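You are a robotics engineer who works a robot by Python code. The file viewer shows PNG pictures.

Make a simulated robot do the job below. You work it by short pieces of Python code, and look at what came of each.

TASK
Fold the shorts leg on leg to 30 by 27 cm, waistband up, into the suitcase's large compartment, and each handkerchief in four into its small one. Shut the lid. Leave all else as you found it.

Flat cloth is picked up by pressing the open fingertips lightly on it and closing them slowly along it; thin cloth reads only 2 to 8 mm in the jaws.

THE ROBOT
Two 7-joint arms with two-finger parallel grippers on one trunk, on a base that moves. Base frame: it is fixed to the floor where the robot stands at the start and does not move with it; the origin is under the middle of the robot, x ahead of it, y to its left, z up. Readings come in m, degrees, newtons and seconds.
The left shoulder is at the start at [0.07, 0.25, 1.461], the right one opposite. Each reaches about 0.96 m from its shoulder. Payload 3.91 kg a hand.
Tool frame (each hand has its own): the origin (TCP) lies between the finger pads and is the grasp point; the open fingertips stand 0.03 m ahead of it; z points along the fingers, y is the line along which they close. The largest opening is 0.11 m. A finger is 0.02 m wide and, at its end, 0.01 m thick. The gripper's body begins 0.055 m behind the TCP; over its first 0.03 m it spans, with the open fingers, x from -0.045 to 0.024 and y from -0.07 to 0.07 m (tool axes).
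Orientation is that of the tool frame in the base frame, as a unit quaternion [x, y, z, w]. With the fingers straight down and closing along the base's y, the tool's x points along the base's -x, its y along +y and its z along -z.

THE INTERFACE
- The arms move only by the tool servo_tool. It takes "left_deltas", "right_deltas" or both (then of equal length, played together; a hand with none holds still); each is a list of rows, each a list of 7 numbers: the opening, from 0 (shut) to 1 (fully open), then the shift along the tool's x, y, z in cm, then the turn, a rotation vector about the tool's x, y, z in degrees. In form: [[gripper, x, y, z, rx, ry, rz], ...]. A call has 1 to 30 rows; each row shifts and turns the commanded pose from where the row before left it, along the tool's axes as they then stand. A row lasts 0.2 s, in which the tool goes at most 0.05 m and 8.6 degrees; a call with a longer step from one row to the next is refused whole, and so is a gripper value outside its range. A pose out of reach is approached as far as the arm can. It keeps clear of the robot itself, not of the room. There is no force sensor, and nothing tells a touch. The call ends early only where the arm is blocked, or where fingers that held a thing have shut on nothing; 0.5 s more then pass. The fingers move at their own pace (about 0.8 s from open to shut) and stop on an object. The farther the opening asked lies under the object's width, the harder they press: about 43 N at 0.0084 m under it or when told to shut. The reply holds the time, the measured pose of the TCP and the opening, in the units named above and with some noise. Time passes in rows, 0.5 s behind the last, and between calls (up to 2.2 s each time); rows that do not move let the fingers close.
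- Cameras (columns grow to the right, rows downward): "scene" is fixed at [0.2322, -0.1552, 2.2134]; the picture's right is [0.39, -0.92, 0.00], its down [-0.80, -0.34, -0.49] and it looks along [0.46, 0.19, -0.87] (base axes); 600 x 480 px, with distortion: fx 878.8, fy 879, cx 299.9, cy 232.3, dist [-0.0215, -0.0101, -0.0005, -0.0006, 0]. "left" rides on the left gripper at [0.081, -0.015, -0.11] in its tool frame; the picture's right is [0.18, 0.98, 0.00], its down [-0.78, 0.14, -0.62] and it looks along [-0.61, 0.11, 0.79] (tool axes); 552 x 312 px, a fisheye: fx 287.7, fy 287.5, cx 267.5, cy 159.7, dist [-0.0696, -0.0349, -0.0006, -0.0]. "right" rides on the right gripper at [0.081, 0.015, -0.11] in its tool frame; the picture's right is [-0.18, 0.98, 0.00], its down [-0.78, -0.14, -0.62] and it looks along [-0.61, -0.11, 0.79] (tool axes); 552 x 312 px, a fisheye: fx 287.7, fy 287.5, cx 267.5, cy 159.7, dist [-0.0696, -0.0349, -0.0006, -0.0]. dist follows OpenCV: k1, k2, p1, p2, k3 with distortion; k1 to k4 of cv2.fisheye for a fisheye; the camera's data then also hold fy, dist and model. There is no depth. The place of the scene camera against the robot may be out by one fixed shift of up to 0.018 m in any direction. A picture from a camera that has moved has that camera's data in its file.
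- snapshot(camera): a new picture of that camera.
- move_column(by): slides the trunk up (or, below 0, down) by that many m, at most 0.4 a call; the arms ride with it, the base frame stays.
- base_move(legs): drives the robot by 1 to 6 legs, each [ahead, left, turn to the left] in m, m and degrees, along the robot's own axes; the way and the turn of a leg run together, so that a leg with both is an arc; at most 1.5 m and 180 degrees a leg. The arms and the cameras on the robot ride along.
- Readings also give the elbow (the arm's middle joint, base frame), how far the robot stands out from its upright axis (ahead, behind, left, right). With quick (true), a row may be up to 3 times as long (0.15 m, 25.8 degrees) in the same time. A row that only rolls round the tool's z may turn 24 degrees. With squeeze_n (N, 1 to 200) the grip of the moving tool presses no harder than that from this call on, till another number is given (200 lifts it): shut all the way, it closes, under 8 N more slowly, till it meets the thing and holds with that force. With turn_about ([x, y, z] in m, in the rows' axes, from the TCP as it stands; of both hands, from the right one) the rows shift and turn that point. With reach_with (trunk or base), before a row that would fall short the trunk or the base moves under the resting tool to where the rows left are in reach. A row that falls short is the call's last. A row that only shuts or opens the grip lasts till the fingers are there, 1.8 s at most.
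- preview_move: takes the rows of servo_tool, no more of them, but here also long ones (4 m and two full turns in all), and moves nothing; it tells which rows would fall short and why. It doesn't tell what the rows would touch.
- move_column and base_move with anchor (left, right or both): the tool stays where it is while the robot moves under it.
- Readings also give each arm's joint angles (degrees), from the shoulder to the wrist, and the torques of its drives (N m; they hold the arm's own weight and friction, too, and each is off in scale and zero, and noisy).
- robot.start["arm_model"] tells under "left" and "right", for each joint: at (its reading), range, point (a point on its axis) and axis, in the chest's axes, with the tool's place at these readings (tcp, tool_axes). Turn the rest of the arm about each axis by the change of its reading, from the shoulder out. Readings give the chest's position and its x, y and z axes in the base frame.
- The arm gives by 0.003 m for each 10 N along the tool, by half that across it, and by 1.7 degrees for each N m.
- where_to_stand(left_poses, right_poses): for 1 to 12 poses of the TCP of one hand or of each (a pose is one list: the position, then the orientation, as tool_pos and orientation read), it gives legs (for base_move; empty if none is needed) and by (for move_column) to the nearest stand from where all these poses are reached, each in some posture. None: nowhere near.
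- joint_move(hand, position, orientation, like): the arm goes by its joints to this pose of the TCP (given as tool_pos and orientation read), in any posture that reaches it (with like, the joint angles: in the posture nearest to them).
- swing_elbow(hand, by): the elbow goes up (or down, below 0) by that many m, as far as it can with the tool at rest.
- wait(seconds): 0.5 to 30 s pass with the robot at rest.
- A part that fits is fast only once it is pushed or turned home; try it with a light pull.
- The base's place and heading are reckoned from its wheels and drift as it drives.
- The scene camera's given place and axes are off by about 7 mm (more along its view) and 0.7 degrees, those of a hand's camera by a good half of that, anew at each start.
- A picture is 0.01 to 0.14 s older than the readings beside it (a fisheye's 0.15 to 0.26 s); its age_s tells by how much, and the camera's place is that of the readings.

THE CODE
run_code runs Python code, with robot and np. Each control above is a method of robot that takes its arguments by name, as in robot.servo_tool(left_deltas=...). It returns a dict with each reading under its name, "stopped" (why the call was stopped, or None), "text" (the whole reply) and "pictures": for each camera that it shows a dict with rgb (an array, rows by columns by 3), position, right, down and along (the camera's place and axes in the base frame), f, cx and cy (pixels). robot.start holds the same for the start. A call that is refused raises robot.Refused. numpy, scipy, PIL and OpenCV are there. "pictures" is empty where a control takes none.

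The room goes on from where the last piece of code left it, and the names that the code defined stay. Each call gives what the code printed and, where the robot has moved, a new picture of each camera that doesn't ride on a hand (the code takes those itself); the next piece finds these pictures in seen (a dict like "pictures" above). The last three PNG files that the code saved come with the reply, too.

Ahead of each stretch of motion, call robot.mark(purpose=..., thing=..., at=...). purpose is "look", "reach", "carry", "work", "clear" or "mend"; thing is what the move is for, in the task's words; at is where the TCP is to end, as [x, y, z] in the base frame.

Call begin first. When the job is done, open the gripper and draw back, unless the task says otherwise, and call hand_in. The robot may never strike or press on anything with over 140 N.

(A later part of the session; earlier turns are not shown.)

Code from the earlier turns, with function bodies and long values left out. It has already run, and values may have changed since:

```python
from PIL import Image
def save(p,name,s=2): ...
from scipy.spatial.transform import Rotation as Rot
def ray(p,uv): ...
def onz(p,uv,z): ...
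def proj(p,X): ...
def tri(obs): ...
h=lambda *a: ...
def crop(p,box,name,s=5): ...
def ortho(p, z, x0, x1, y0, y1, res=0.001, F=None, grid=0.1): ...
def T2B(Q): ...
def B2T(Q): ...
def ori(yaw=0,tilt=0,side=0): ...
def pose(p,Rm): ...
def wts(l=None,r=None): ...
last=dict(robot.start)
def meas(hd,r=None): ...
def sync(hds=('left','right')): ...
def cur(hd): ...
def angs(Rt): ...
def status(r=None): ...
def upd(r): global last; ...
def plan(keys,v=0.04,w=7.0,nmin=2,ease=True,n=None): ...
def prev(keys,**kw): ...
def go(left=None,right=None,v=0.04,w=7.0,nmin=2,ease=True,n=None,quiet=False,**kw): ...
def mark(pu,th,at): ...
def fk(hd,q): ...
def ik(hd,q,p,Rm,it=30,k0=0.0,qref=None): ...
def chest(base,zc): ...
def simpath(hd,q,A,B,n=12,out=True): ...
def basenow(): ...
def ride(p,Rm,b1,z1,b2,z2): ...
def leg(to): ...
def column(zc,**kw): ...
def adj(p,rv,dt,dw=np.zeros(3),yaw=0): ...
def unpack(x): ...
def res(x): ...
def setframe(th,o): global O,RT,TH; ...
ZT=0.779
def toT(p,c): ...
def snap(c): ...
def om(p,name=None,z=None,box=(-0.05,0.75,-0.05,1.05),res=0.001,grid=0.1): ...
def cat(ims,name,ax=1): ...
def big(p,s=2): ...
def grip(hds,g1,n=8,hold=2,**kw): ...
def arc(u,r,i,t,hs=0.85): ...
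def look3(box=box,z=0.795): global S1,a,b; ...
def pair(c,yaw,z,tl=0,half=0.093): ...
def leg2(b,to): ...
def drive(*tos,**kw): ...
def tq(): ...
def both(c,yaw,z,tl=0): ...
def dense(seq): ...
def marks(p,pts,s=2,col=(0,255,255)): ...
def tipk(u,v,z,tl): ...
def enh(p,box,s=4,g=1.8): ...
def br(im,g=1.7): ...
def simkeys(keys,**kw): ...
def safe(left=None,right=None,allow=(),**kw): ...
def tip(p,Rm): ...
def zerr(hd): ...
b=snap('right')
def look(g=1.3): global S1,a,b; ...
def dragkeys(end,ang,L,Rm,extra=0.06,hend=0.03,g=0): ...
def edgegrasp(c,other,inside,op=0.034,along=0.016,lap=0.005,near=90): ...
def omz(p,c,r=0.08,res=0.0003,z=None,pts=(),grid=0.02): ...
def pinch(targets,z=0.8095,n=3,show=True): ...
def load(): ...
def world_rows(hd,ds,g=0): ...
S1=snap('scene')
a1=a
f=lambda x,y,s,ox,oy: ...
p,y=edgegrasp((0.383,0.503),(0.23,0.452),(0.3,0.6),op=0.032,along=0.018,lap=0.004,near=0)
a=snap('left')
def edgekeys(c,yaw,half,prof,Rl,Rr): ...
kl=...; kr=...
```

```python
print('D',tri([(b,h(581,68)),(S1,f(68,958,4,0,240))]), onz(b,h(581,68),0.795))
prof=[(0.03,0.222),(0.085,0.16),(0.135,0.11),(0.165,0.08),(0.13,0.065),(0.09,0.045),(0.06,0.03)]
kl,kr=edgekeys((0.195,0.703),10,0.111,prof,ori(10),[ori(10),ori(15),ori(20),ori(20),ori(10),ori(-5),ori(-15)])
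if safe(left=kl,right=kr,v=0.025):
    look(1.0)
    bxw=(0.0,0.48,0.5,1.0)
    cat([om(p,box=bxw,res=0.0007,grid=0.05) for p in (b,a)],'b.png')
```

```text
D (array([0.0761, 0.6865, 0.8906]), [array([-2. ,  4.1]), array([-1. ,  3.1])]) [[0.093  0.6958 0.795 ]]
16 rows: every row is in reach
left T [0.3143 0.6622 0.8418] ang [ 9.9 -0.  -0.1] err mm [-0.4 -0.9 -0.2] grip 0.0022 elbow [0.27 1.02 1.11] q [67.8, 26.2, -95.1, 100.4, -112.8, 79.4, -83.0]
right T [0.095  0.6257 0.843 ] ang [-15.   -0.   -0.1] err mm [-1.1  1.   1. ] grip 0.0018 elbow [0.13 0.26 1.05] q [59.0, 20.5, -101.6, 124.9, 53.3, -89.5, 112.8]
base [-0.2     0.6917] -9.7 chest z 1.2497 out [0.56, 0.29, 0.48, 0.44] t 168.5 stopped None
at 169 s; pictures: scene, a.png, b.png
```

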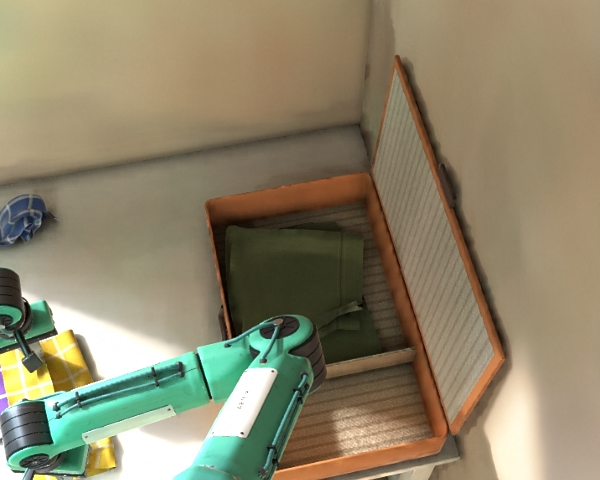

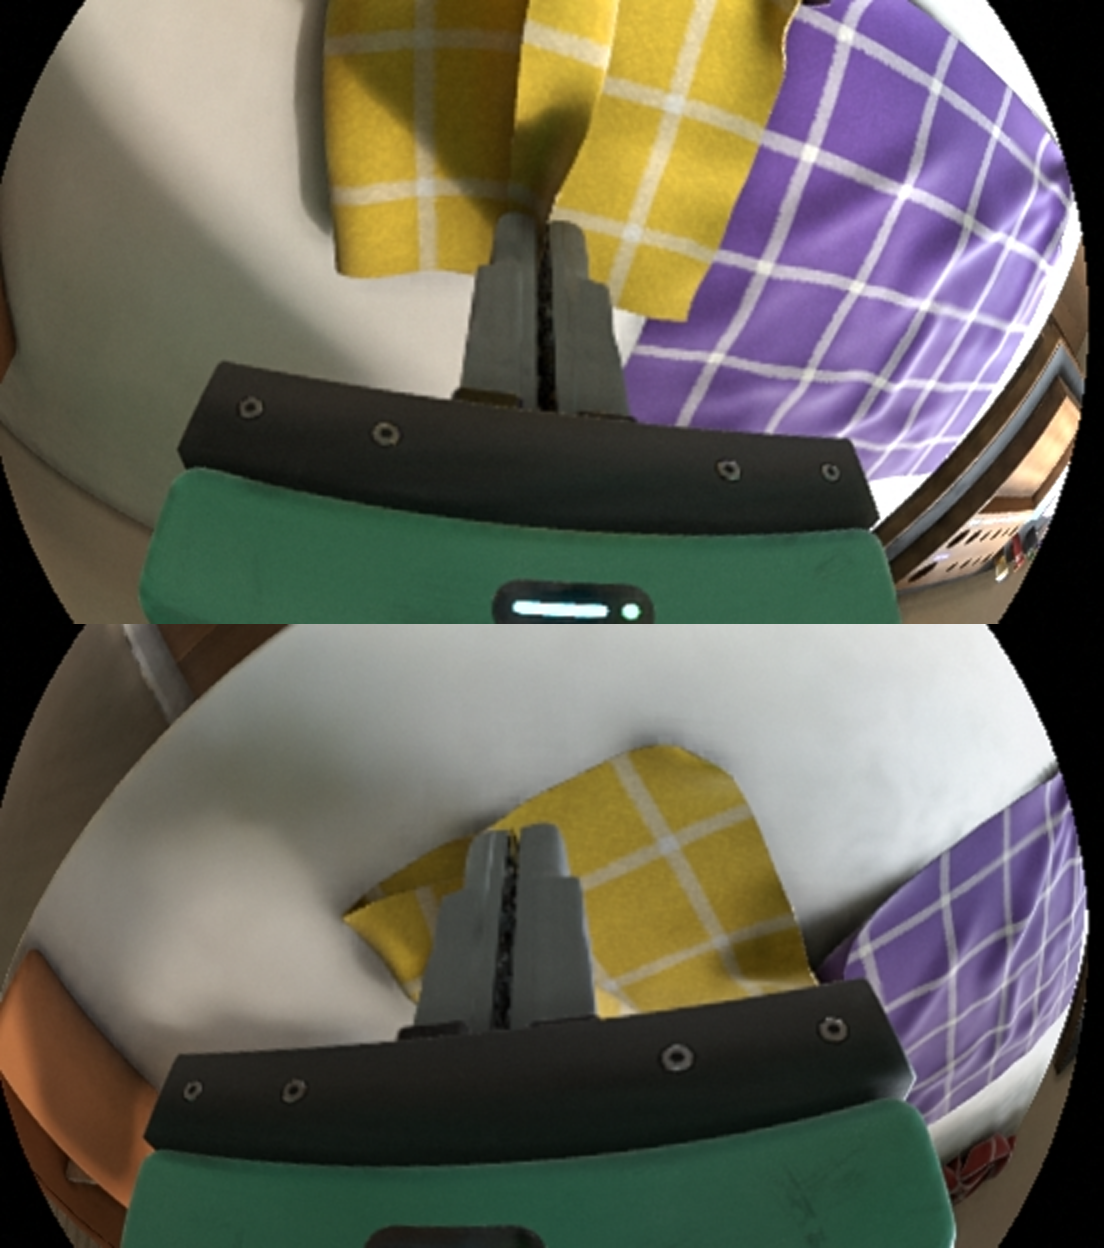

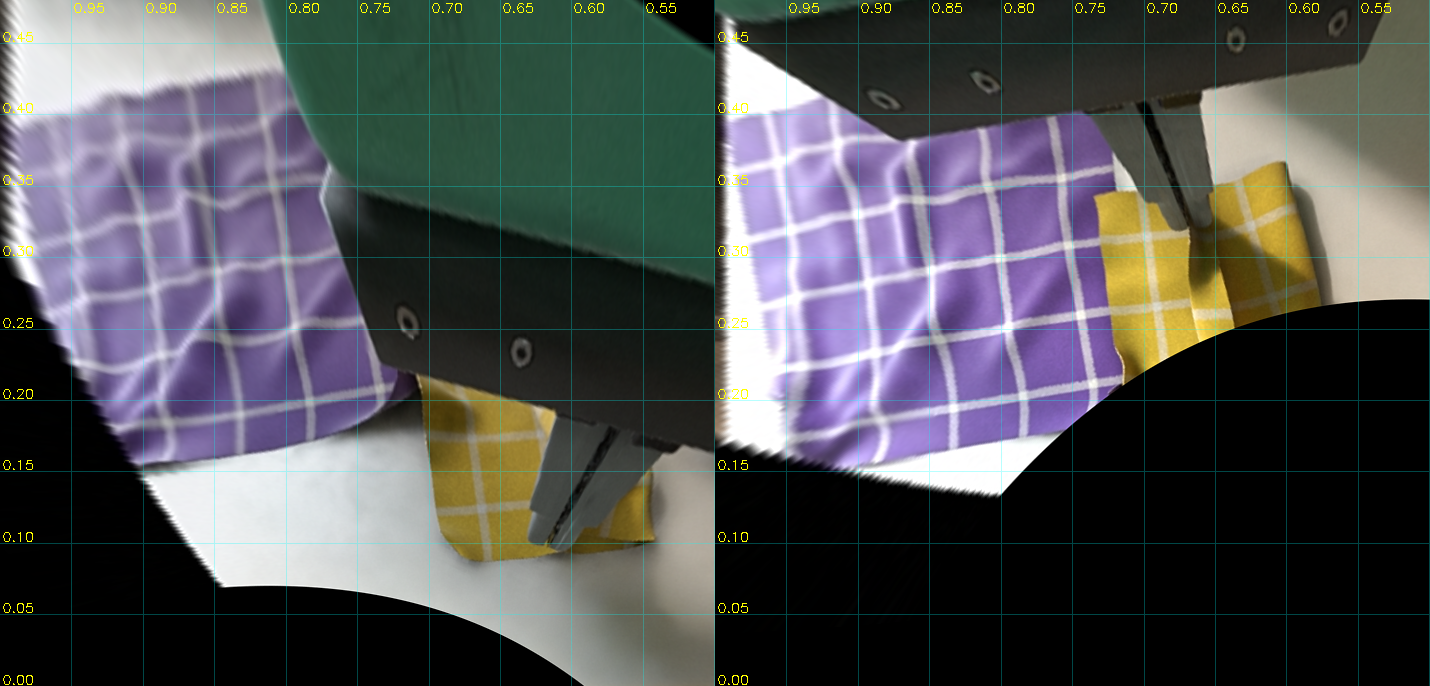

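```python
Rl=ori(10,0,-12); Rr=ori(-33,0,0)
safe(left=[(tip([0.324,0.685,0.797],Rl),Rl,0),(tip([0.329,0.701,0.789],Rl),Rl,0)],right=[(tip([0.097,0.66,0.798],Rr),Rr,0),(tip([0.099,0.680,0.789],Rr),Rr,0)],v=0.015)
a1=snap('left'); b1=snap('right')
mark('clear','yellow handkerchief',[0.33,0.72,0.9])
grip(['left','right'],0.25,n=1,hold=0)
pl=cur('left')[0]; pr=cur('right')[0]
safe(left=[(pl+[0,0.008,0.02],Rl,0.25),(pl+[0.0,0.03,0.12],ori(15),0.28)],right=[(pr+[-0.004,0.004,0.02],Rr,0.25),(pr+[0.0,-0.02,0.13],ori(0),0.28)],v=0.03)
look(1.0)
cat([om(p,box=bxw,res=0.0007,grid=0.05) for p in (b,a)],'b.png')
```

```text
6 rows: every row is in reach
left T [0.3266 0.707  0.8182] ang [  9.9  -0.3 -12.3] err mm [-1.4 -0.1 -0.1] grip 0.0022 elbow [0.24 1.1  1.1 ] q [62.9, 37.1, -93.2, 104.0, -116.2, 64.6, -89.7]
right T [0.0991 0.6818 0.8202] ang [-33.2   0.3  -0.1] err mm [0.1 1.8 1.2] grip 0.0018 elbow [0.12 0.31 1.01] q [53.1, 12.5, -99.2, 116.9, 49.9, -92.4, 130.0]
base [-0.2     0.6917] -9.7 chest z 1.2503 out [0.56, 0.29, 0.55, 0.39] t 170.1 stopped None
7 rows: every row is in reach
left T [0.3277 0.7371 0.9381] ang [15.  -0.1 -0.2] err mm [-0.2 -0.1 -0.2] grip 0.0302 elbow [0.26 1.1  1.16] q [74.7, 38.4, -89.9, 111.3, -104.9, 85.4, -81.6]
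right T [0.0986 0.6611 0.9508] ang [-0.1  0.2 -0.1] err mm [-0.4  1.1  1.8] grip 0.0307 elbow [0.17 0.3  1.1 ] q [67.1, 12.9, -92.1, 129.2, 67.6, -98.6, 105.2]
base [-0.2     0.6917] -9.7 chest z 1.2495 out [0.56, 0.29, 0.55, 0.39] t 172.8 stopped None
at 173 s; pictures: scene, a.png, b.png
```

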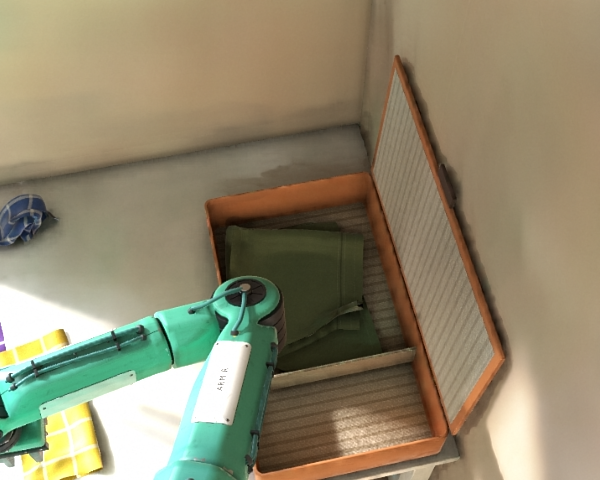

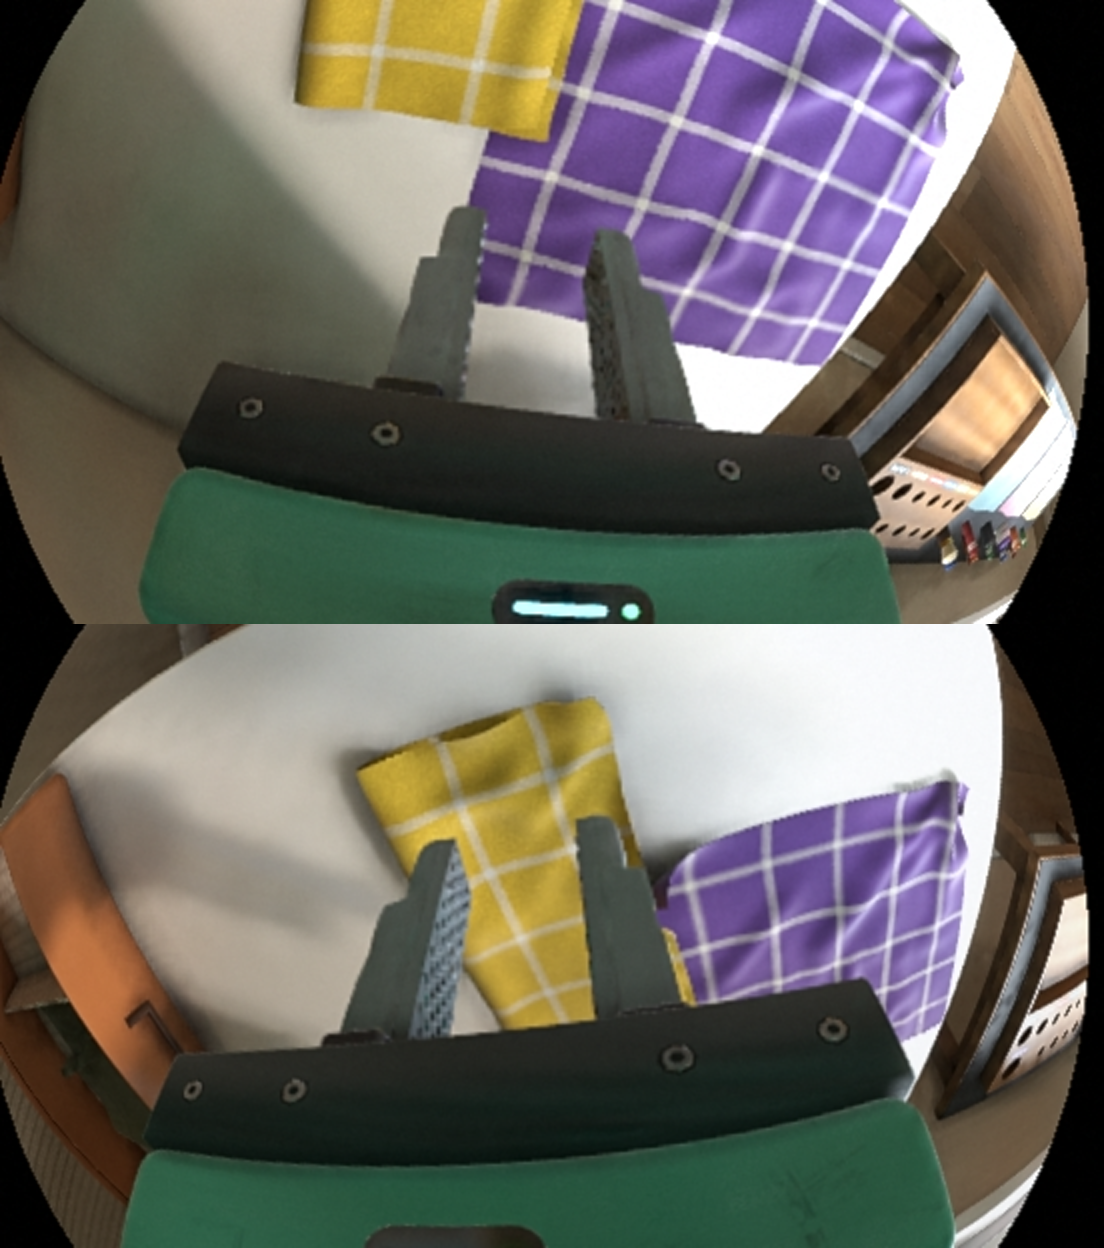

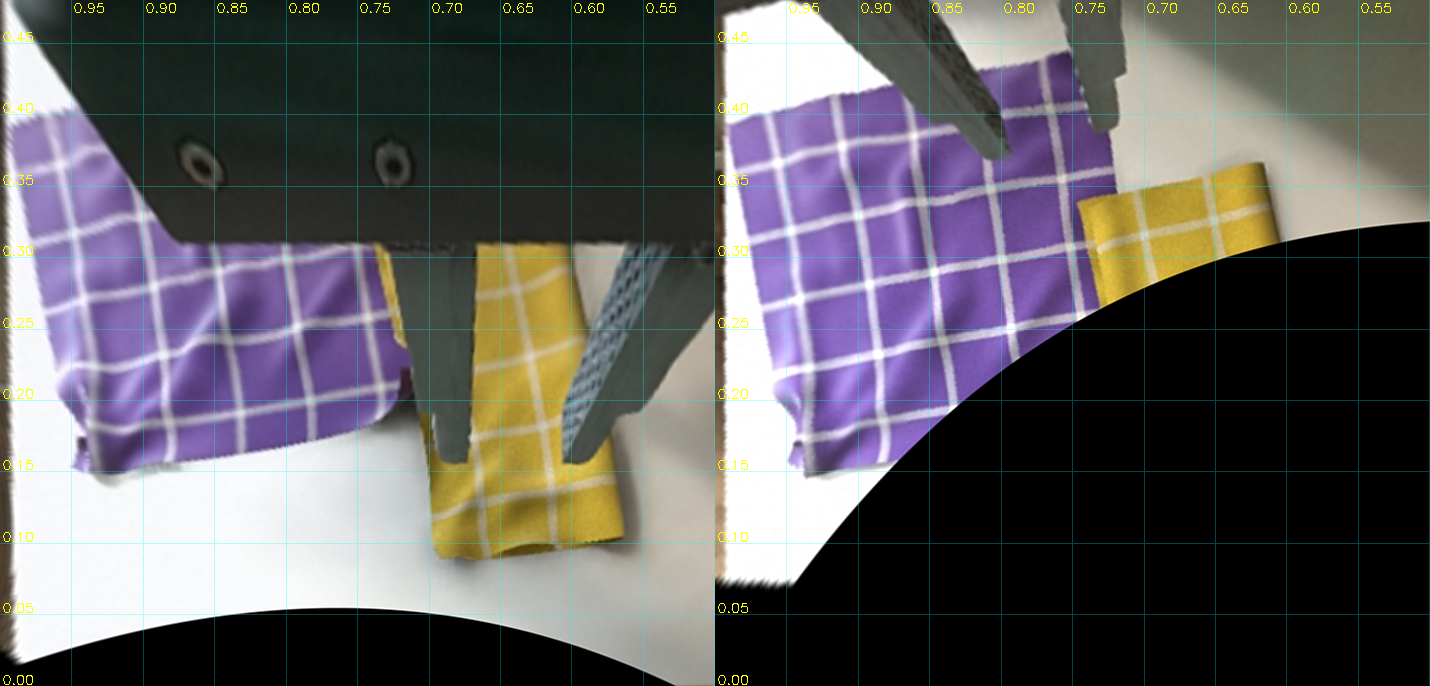

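```python
pY=np.array([0.332,0.6775])
P2=(0.394,0.993); P3=(0.447,0.737)
pL,yL=edgegrasp(P2,P3,(0.3,0.85),op=0.032,along=0.022,lap=0.004); print(pL,yL)
mark('reach','yellow handkerchief',[pY[0],pY[1],0.81])
safe(left=[([0.37,0.88,0.94],ori(60),0.29),([pL[0],pL[1],0.87],ori(yL),0.29)],right=[([0.20,0.65,0.94],ori(50),0.29),([pY[0],pY[1],0.85],ori(101),0.29)],v=0.035)
a=snap('left'); b=snap('right')
cat([np.hstack([big(a),omz(a,pL,r=0.06,res=0.12/624,pts=[pL,P2])[:624]]),np.hstack([big(b),omz(b,pY,r=0.08,res=0.16/624,pts=[pY])[:624]])],'a.png',0)
```

```text
[0.3789 0.9674] 101.69676981857977
16 rows: every row is in reach
left T [0.378  0.9673 0.8695] ang [101.7  -0.2   0.2] err mm [-0.9 -0.1 -0.5] grip 0.0302 elbow [0.15 1.24 1.17] q [64.6, 63.6, -86.6, 105.0, -106.3, 74.2, -25.0]
right T [0.3314 0.6789 0.8508] ang [100.9  -0.    0. ] err mm [-0.6  1.4  0.8] grip 0.0307 elbow [0.2  0.34 1.14] q [73.9, 6.4, -101.0, 85.1, 74.5, -76.2, -28.6]
base [-0.2     0.6917] -9.7 chest z 1.2499 out [0.59, 0.29, 0.68, 0.34] t 176.5 stopped None
at 176 s; pictures: scene, a.png
```

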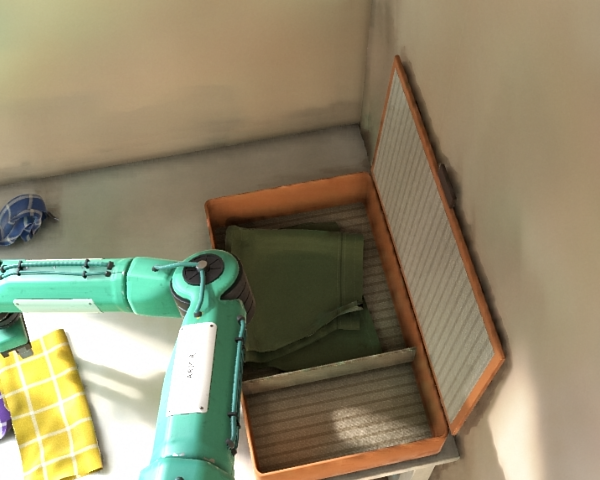

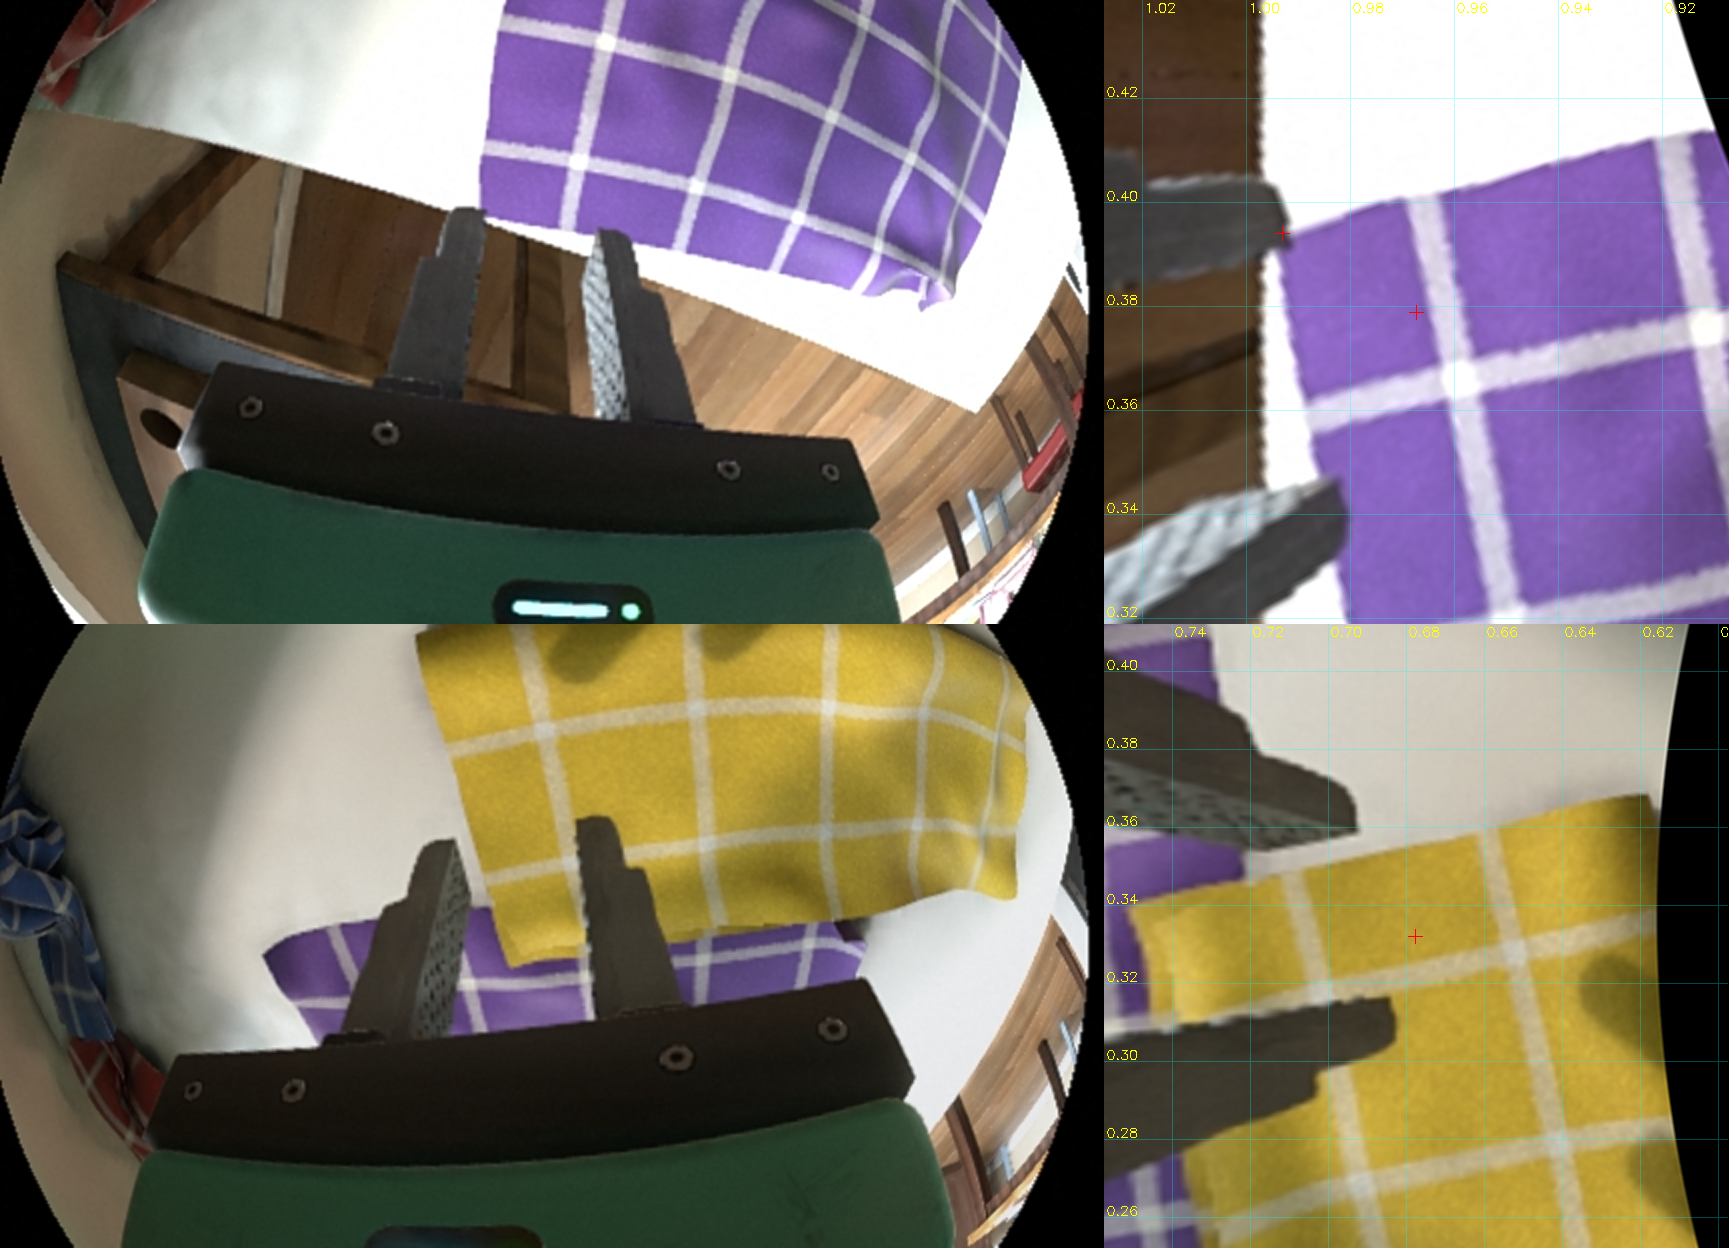

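```python
def pinch(targets,z=0.8095,n=5,show=True,shift=None):
    """targets {hand:(xy,R)}: come down, press lightly, close slowly. shift {hand:xy}: slide while closing so that the inner finger stays"""
    t0=tq(); ks={}
    for hd,(p,Rm) in targets.items():
        ks[hd]=[(tip([p[0],p[1],z-0.03+0.016],Rm),Rm,None),(tip([p[0],p[1],z-0.03],Rm),Rm,None)]
    go(**ks,v=0.02,quiet=True); t1=tq()
    for hd in targets: print(hd,'give mm %.1f'%(zerr(hd)*1000),'dtq',(t1[hd]-t0[hd])[:4].round(1))
    pre={hd:snap(hd) for hd in targets}
    if shift:
        go(**{hd:[(cur(hd)[0]+np.r_[shift[hd],0],None,0.0)] for hd in targets},n=n,ease=False,quiet=True)
    else: grip(list(targets),0.0,n=3,hold=0)
    post={hd:snap(hd) for hd in targets}
    for hd in targets: print(hd,'grip',last[hd+'_grip_width'],B2T(last[hd+'_tool_pos']))
    if show: cat([np.vstack([enh(pre[hd],(160,20,380,200),3,1.1),enh(post[hd],(160,20,380,200),3,1.1)]) for hd in targets],'c.png')
    return all(last[hd+'_grip_width']>0.0008 for hd in targets)
ax=np.array([np.cos(np.radians(11.3)),np.sin(np.radians(11.3))])
mark('work','yellow handkerchief',[0.128,0.635,0.82])
if pinch({'right':((0.3335,0.680),ori(101.3))},shift={'right':-0.015*ax}):
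    mid=np.array([0.2248,0.6565])
    kr=[]
    for d,hh,sd in [(0.085,0.022,0),(0.045,0.062,0),(0.0,0.085,0),(-0.045,0.058,-5),(-0.078,0.026,-10),(-0.096,0.009,-12)]:
        Rm=Rot.from_rotvec(np.radians(sd)*np.array([-ax[1],ax[0],0])).as_matrix()@ori(101.3)
        kr.append((tip(np.r_[mid+d*ax,ZT+0.003+hh],Rm),Rm,0))
    safe(right=kr,v=0.025)
    b=snap('right'); S1=snap('scene'); save(b,'a.png')
    cat([om(p,box=(0.03,0.33,0.5,0.8),res=0.0005,grid=0.02) for p in (b,S1)],'b.png')
```

```text
right give mm 4.1 dtq [-4.1  0.5 -2.4 -0.3]
right grip 0.0063 [0.3193 0.6796 0.8137]
13 rows: every row is in reach
left T [0.3784 0.9672 0.8696] ang [101.7  -0.1   0.1] err mm [-0.5 -0.2 -0.4] grip 0.0302 elbow [0.15 1.24 1.17] q [64.6, 63.5, -86.6, 104.9, -106.2, 74.1, -25.2]
right T [0.1241 0.6385 0.8219] ang [101.3  -0.  -12.2] err mm [-0.4  2.   1.6] grip 0.0063 elbow [0.16 0.28 1.09] q [67.1, 16.6, -113.9, 123.2, 41.7, -79.9, 6.1]
base [-0.2     0.6917] -9.7 chest z 1.2503 out [0.59, 0.29, 0.68, 0.42] t 182.1 stopped None
at 182 s; pictures: scene, c.png, a.png, b.png
```

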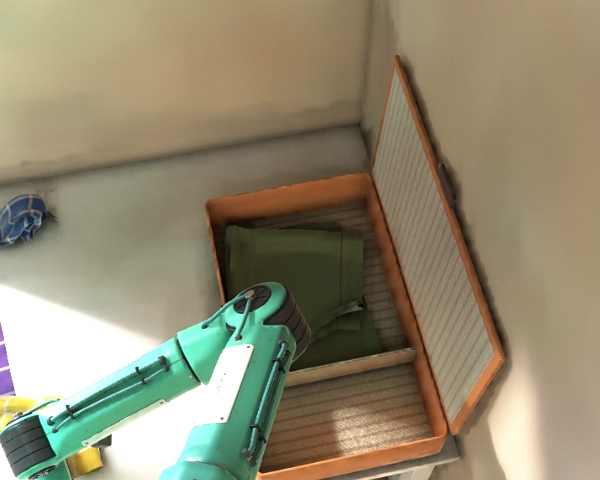

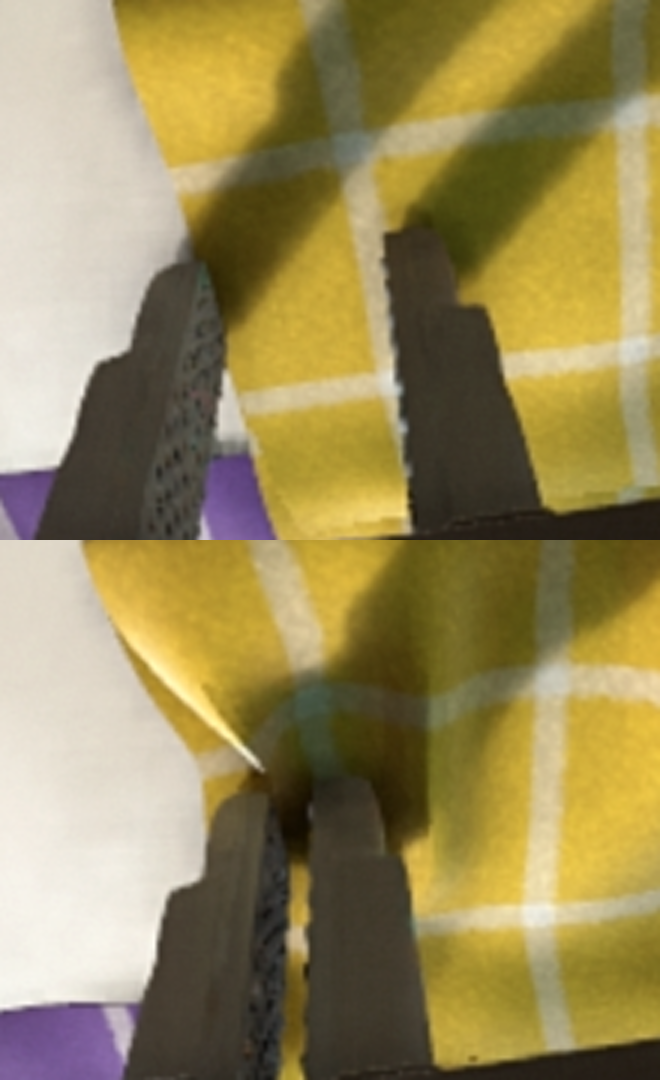

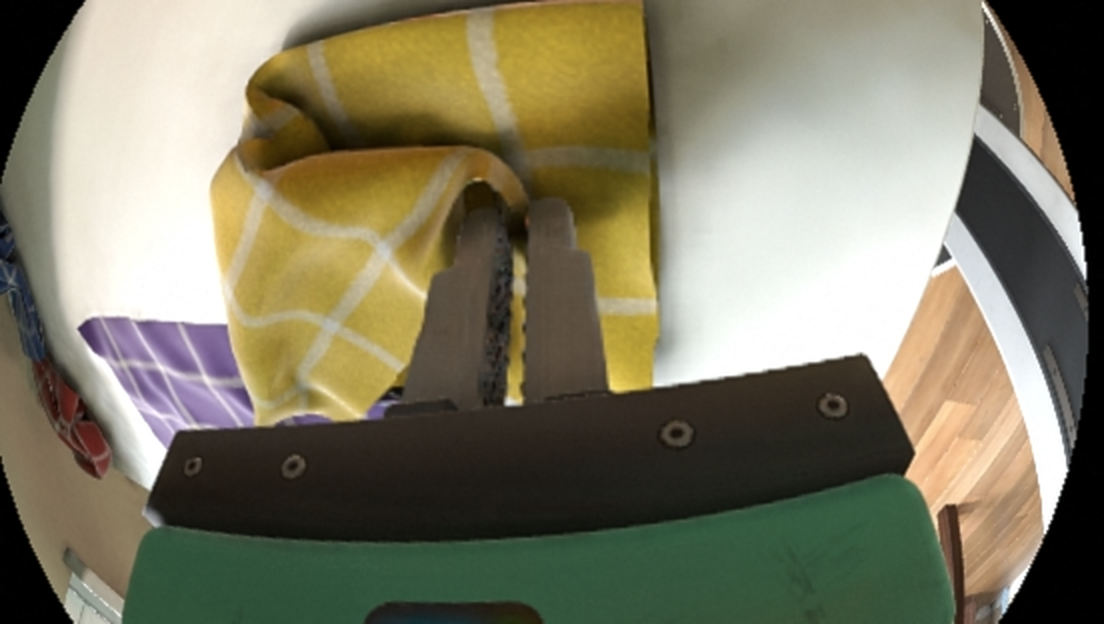

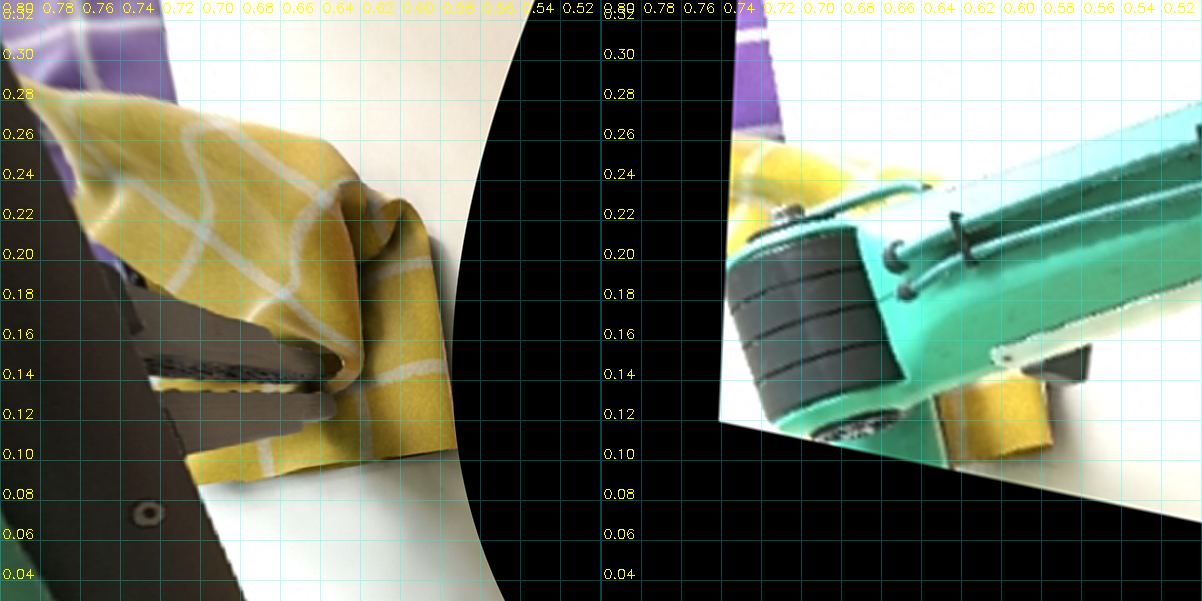

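```python
mark('clear','yellow handkerchief',[0.10,0.63,0.93])
grip(['right'],0.25,n=1,hold=0)
b1=snap('right')
pr,Rr,_=cur('right')
safe(right=[(pr+[-0.02,-0.004,0.012],Rr,0.25),(pr+[-0.035,-0.007,0.05],Rr,0.25),([0.13,0.60,0.95],ori(60),0.29)],v=0.02)
b=snap('right'); S1=snap('scene'); cat([big(b1),big(b)],'a.png',0)
cat([om(p,box=(0.03,0.33,0.5,0.8),res=0.0005,grid=0.02) for p in (b,S1)],'b.png')
```

```text
11 rows: every row is in reach
left T [0.3783 0.9673 0.8698] ang [101.7  -0.2   0.2] err mm [-0.5 -0.1 -0.2] grip 0.0302 elbow [0.15 1.24 1.17] q [64.6, 63.6, -86.5, 105.0, -106.2, 74.2, -25.2]
right T [0.1295 0.6023 0.9512] ang [59.9 -0.  -0.2] err mm [-0.5  2.3  1.2] grip 0.0302 elbow [0.15 0.23 1.12] q [69.9, 23.7, -91.7, 130.5, 69.3, -94.6, 36.5]
base [-0.2     0.6917] -9.7 chest z 1.2495 out [0.59, 0.29, 0.68, 0.46] t 185.5 stopped None
at 186 s; pictures: scene, a.png, b.png
```

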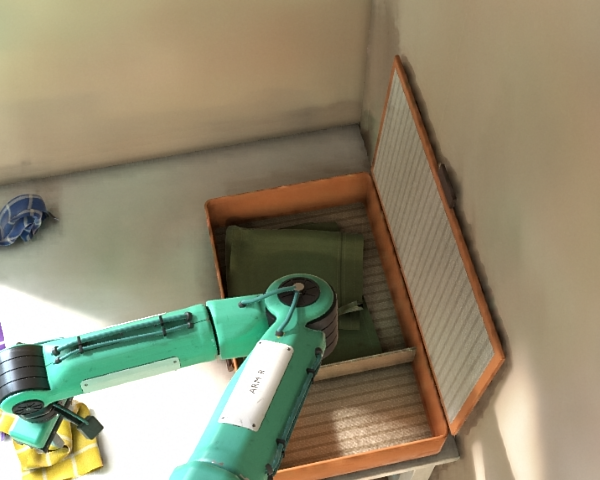

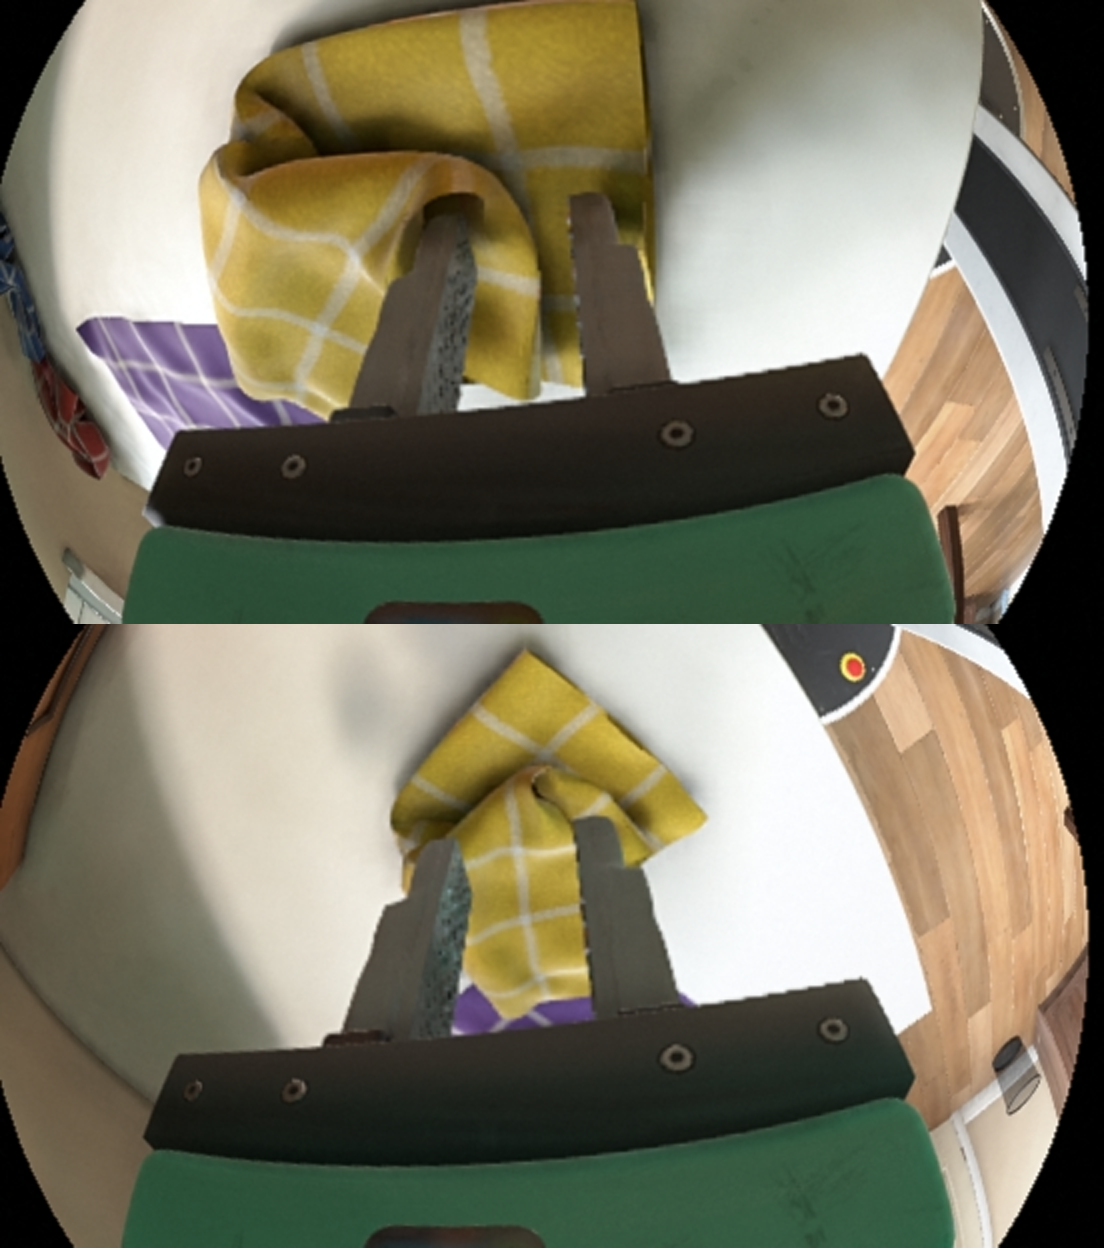

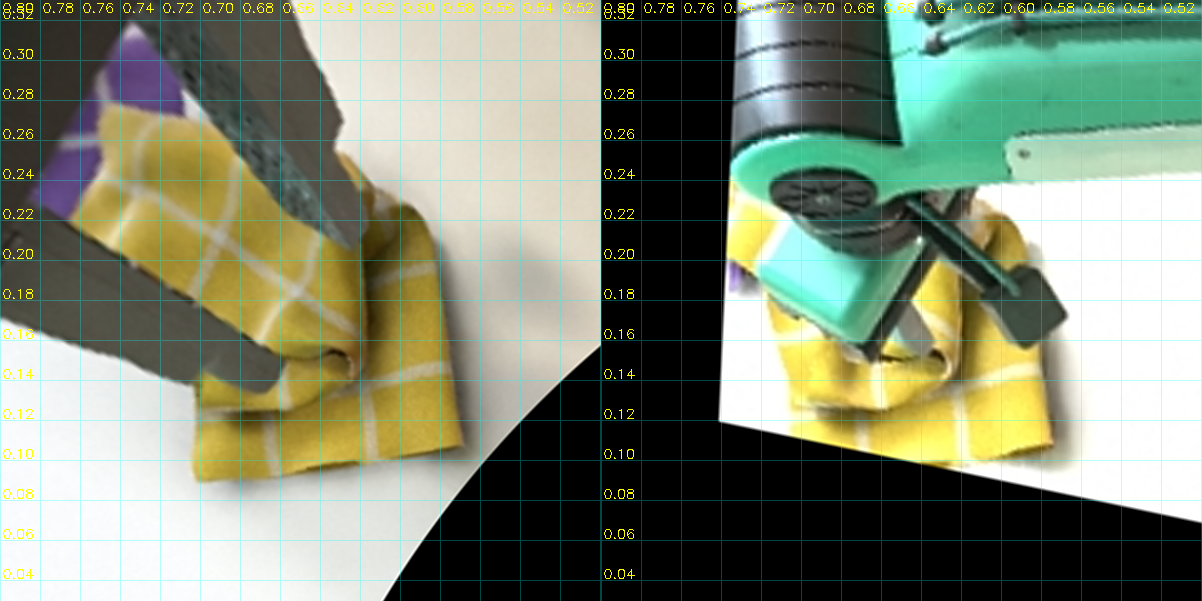

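```python
mark('look','yellow handkerchief',[0.2,0.66,0.93])
safe(right=[([0.19,0.66,0.935],ori(20,-5),0.9)],v=0.03)
b=snap('right'); Image.fromarray(enh(b,(130,0,430,210),4,1.0)).save('a.png')
om(b,'b.png',z=0.79,box=(0.05,0.35,0.52,0.82),res=0.0003,grid=0.02);
```

```text
8 rows: every row is in reach
left T [0.3783 0.9671 0.8696] ang [101.7  -0.1   0.1] err mm [-0.6 -0.3 -0.4] grip 0.0302 elbow [0.15 1.24 1.17] q [64.6, 63.6, -86.6, 105.0, -106.2, 74.2, -25.2]
right T [0.1896 0.6613 0.9361] ang [20.  -4.9  0.1] err mm [-0.4  1.3  1.1] grip 0.099 elbow [0.17 0.3  1.09] q [66.5, 13.6, -87.0, 113.3, 72.3, -98.0, 68.6]
base [-0.2     0.6917] -9.7 chest z 1.2495 out [0.59, 0.29, 0.68, 0.38] t 187.6 stopped None
at 188 s; pictures: scene, a.png, b.png
```

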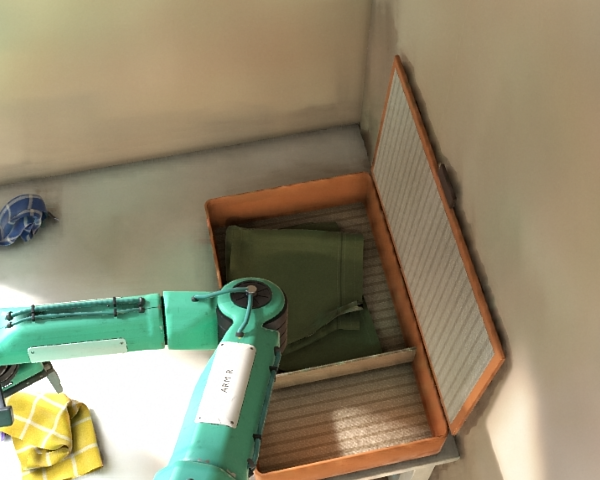

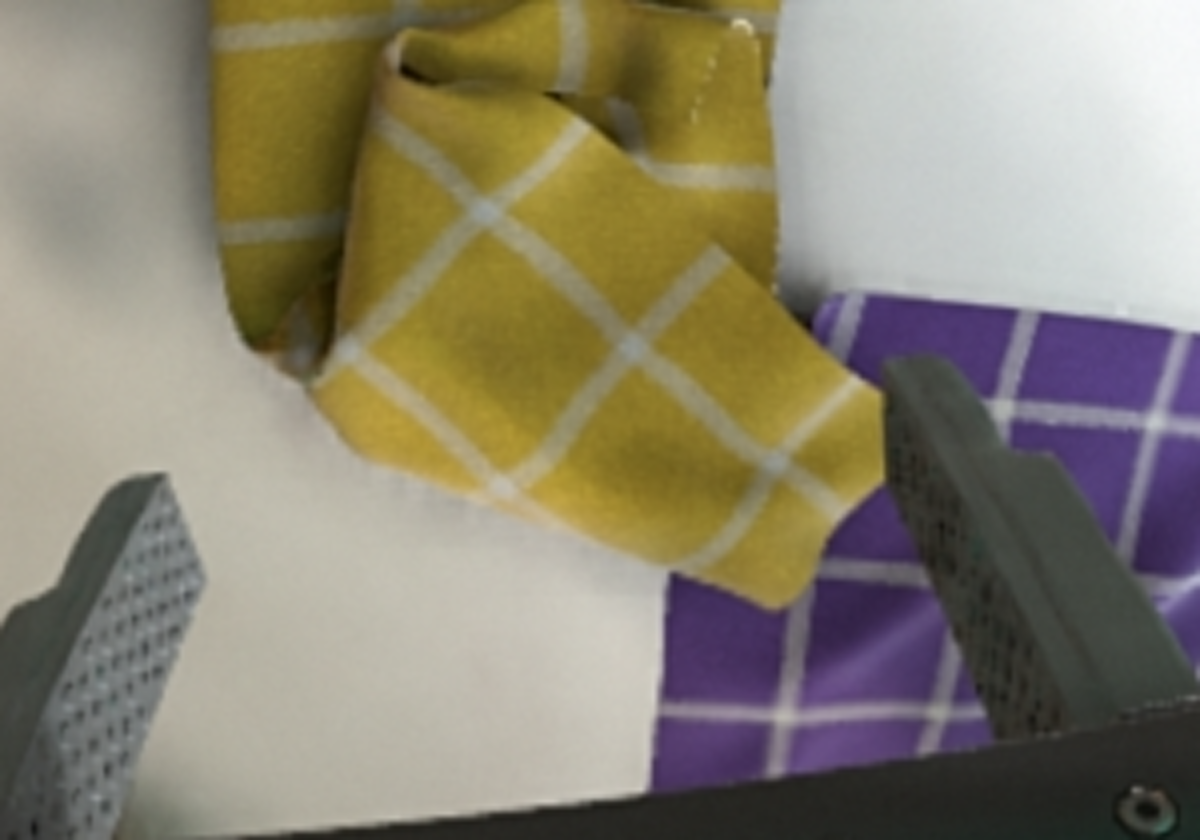

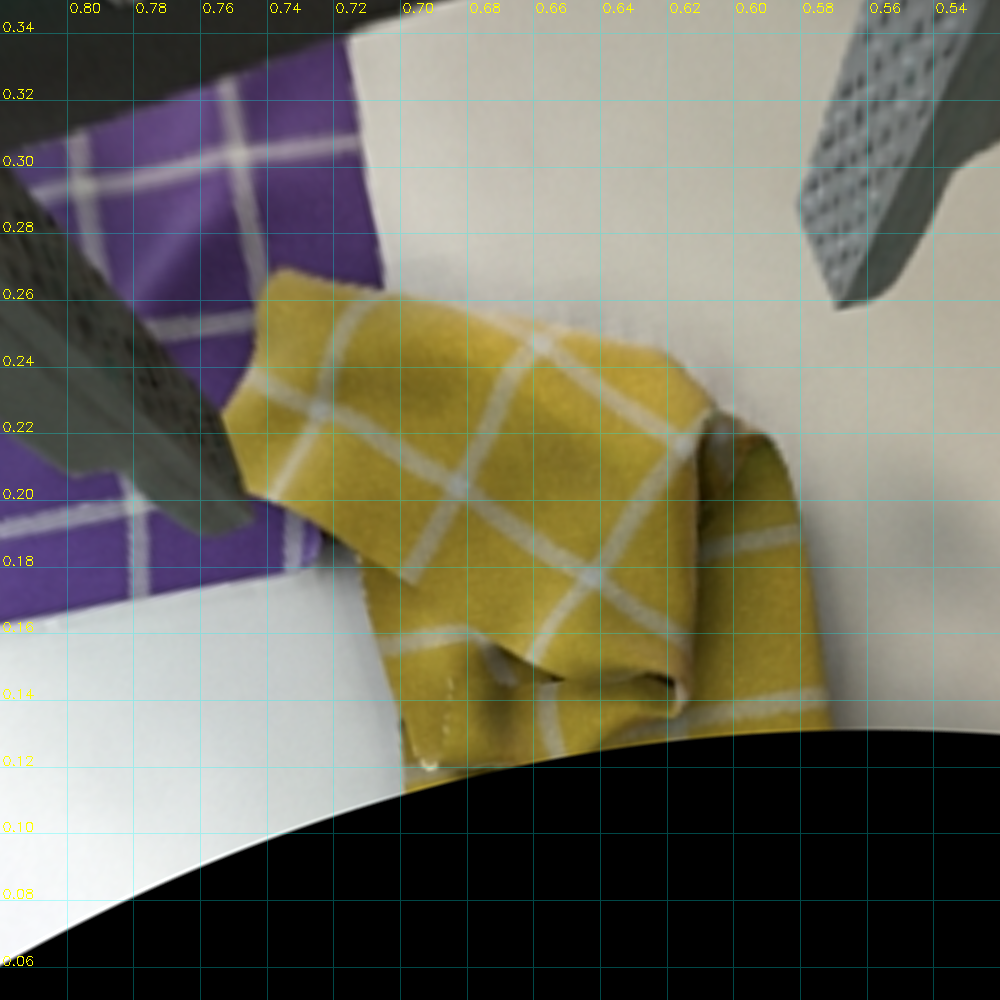

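```python
bq=b
S2=snap('scene')
prevb=None
cat([enh(S2,(0,380,120,480),7,0.9)],'a.png')
for z in (0.785,0.795,0.805):
    print(z,onz(bq,[f(775,462,4,130,0),f(630,347,4,130,0),f(487,213,4,130,0),f(350,352,4,130,0),f(503,488,4,130,0),f(400,60,4,130,0),f(745,25,4,130,0)],z).round(3)[:,:2].tolist())
om(S2,'b.png',z=0.79,box=(0.05,0.35,0.52,0.82),res=0.0003,grid=0.02);
```

```text
0.785 [[0.229, 0.725], [0.206, 0.683], [0.178, 0.643], [0.219, 0.615], [0.25, 0.658], [0.143, 0.617], [0.12, 0.693]]
0.795 [[0.225, 0.723], [0.203, 0.681], [0.176, 0.643], [0.215, 0.616], [0.245, 0.658], [0.143, 0.618], [0.12, 0.691]]
0.805 [[0.221, 0.72], [0.2, 0.68], [0.174, 0.644], [0.211, 0.618], [0.24, 0.658], [0.142, 0.62], [0.12, 0.69]]
at 188 s; pictures: a.png, b.png
```

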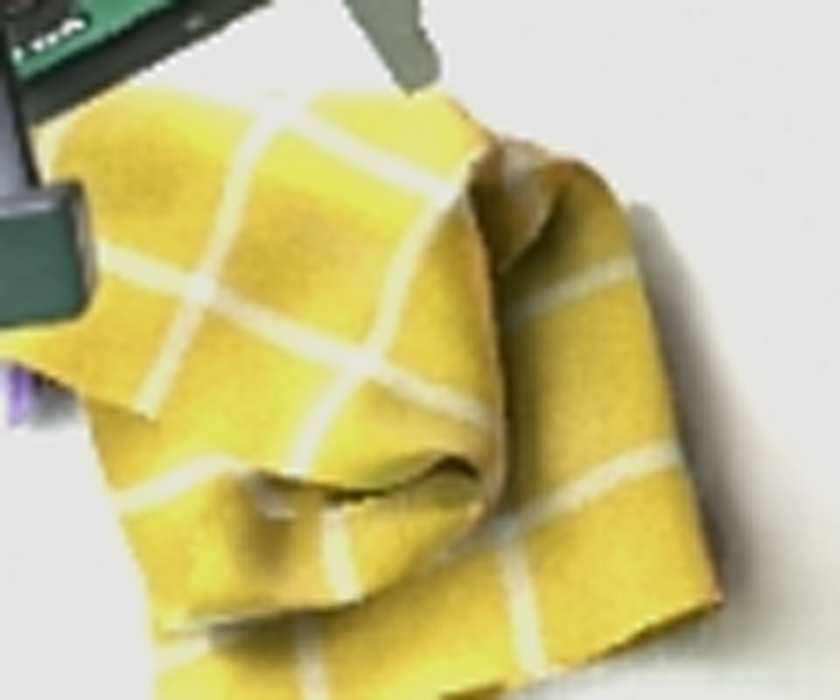

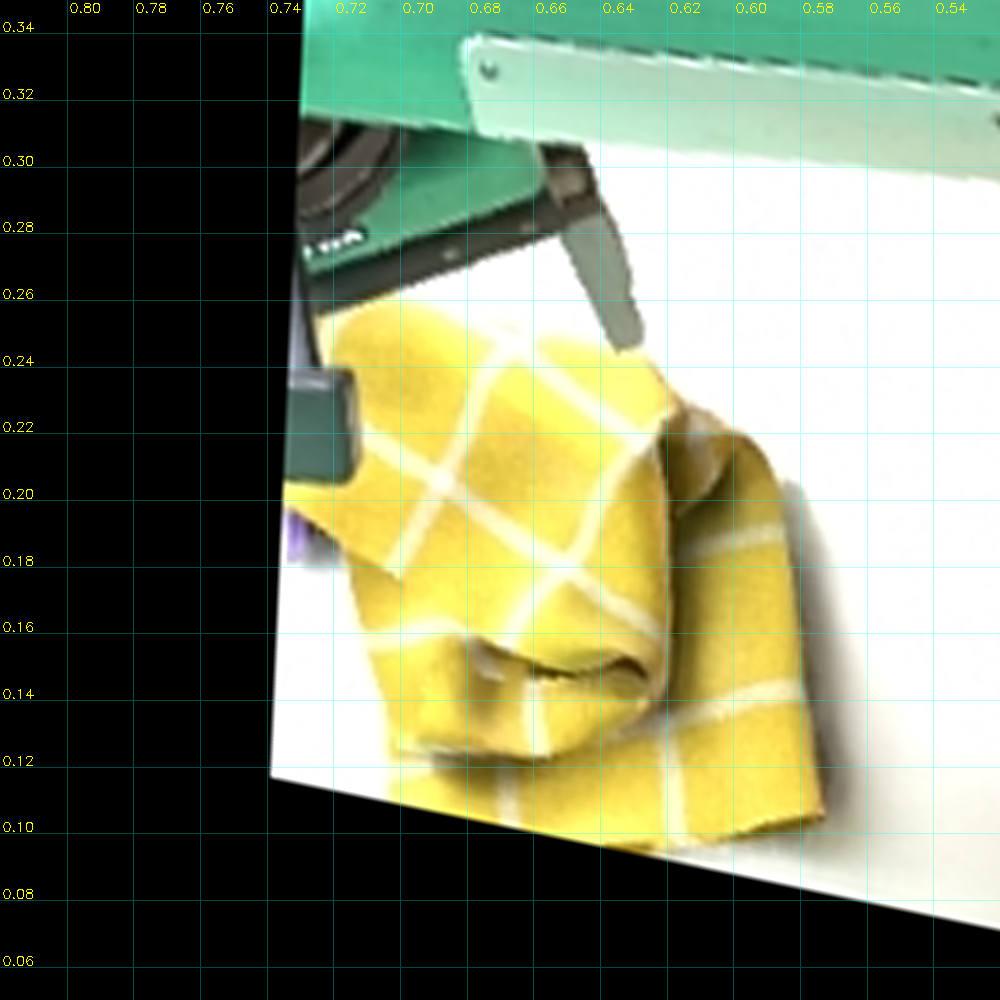

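```python
status()
look()
```

```text
left T [0.3783 0.9671 0.8696] ang [101.7  -0.1   0.1] err mm [-0.6 -0.3 -0.4] grip 0.0302 elbow [0.15 1.24 1.17] q [64.6, 63.6, -86.6, 105.0, -106.2, 74.2, -25.2]
right T [0.1896 0.6613 0.9361] ang [20.  -4.9  0.1] err mm [-0.4  1.3  1.1] grip 0.099 elbow [0.17 0.3  1.09] q [66.5, 13.6, -87.0, 113.3, 72.3, -98.0, 68.6]
base [-0.2     0.6917] -9.7 chest z 1.2495 out [0.59, 0.29, 0.68, 0.38] t 187.6 stopped None
at 188 s; pictures: a.png
```

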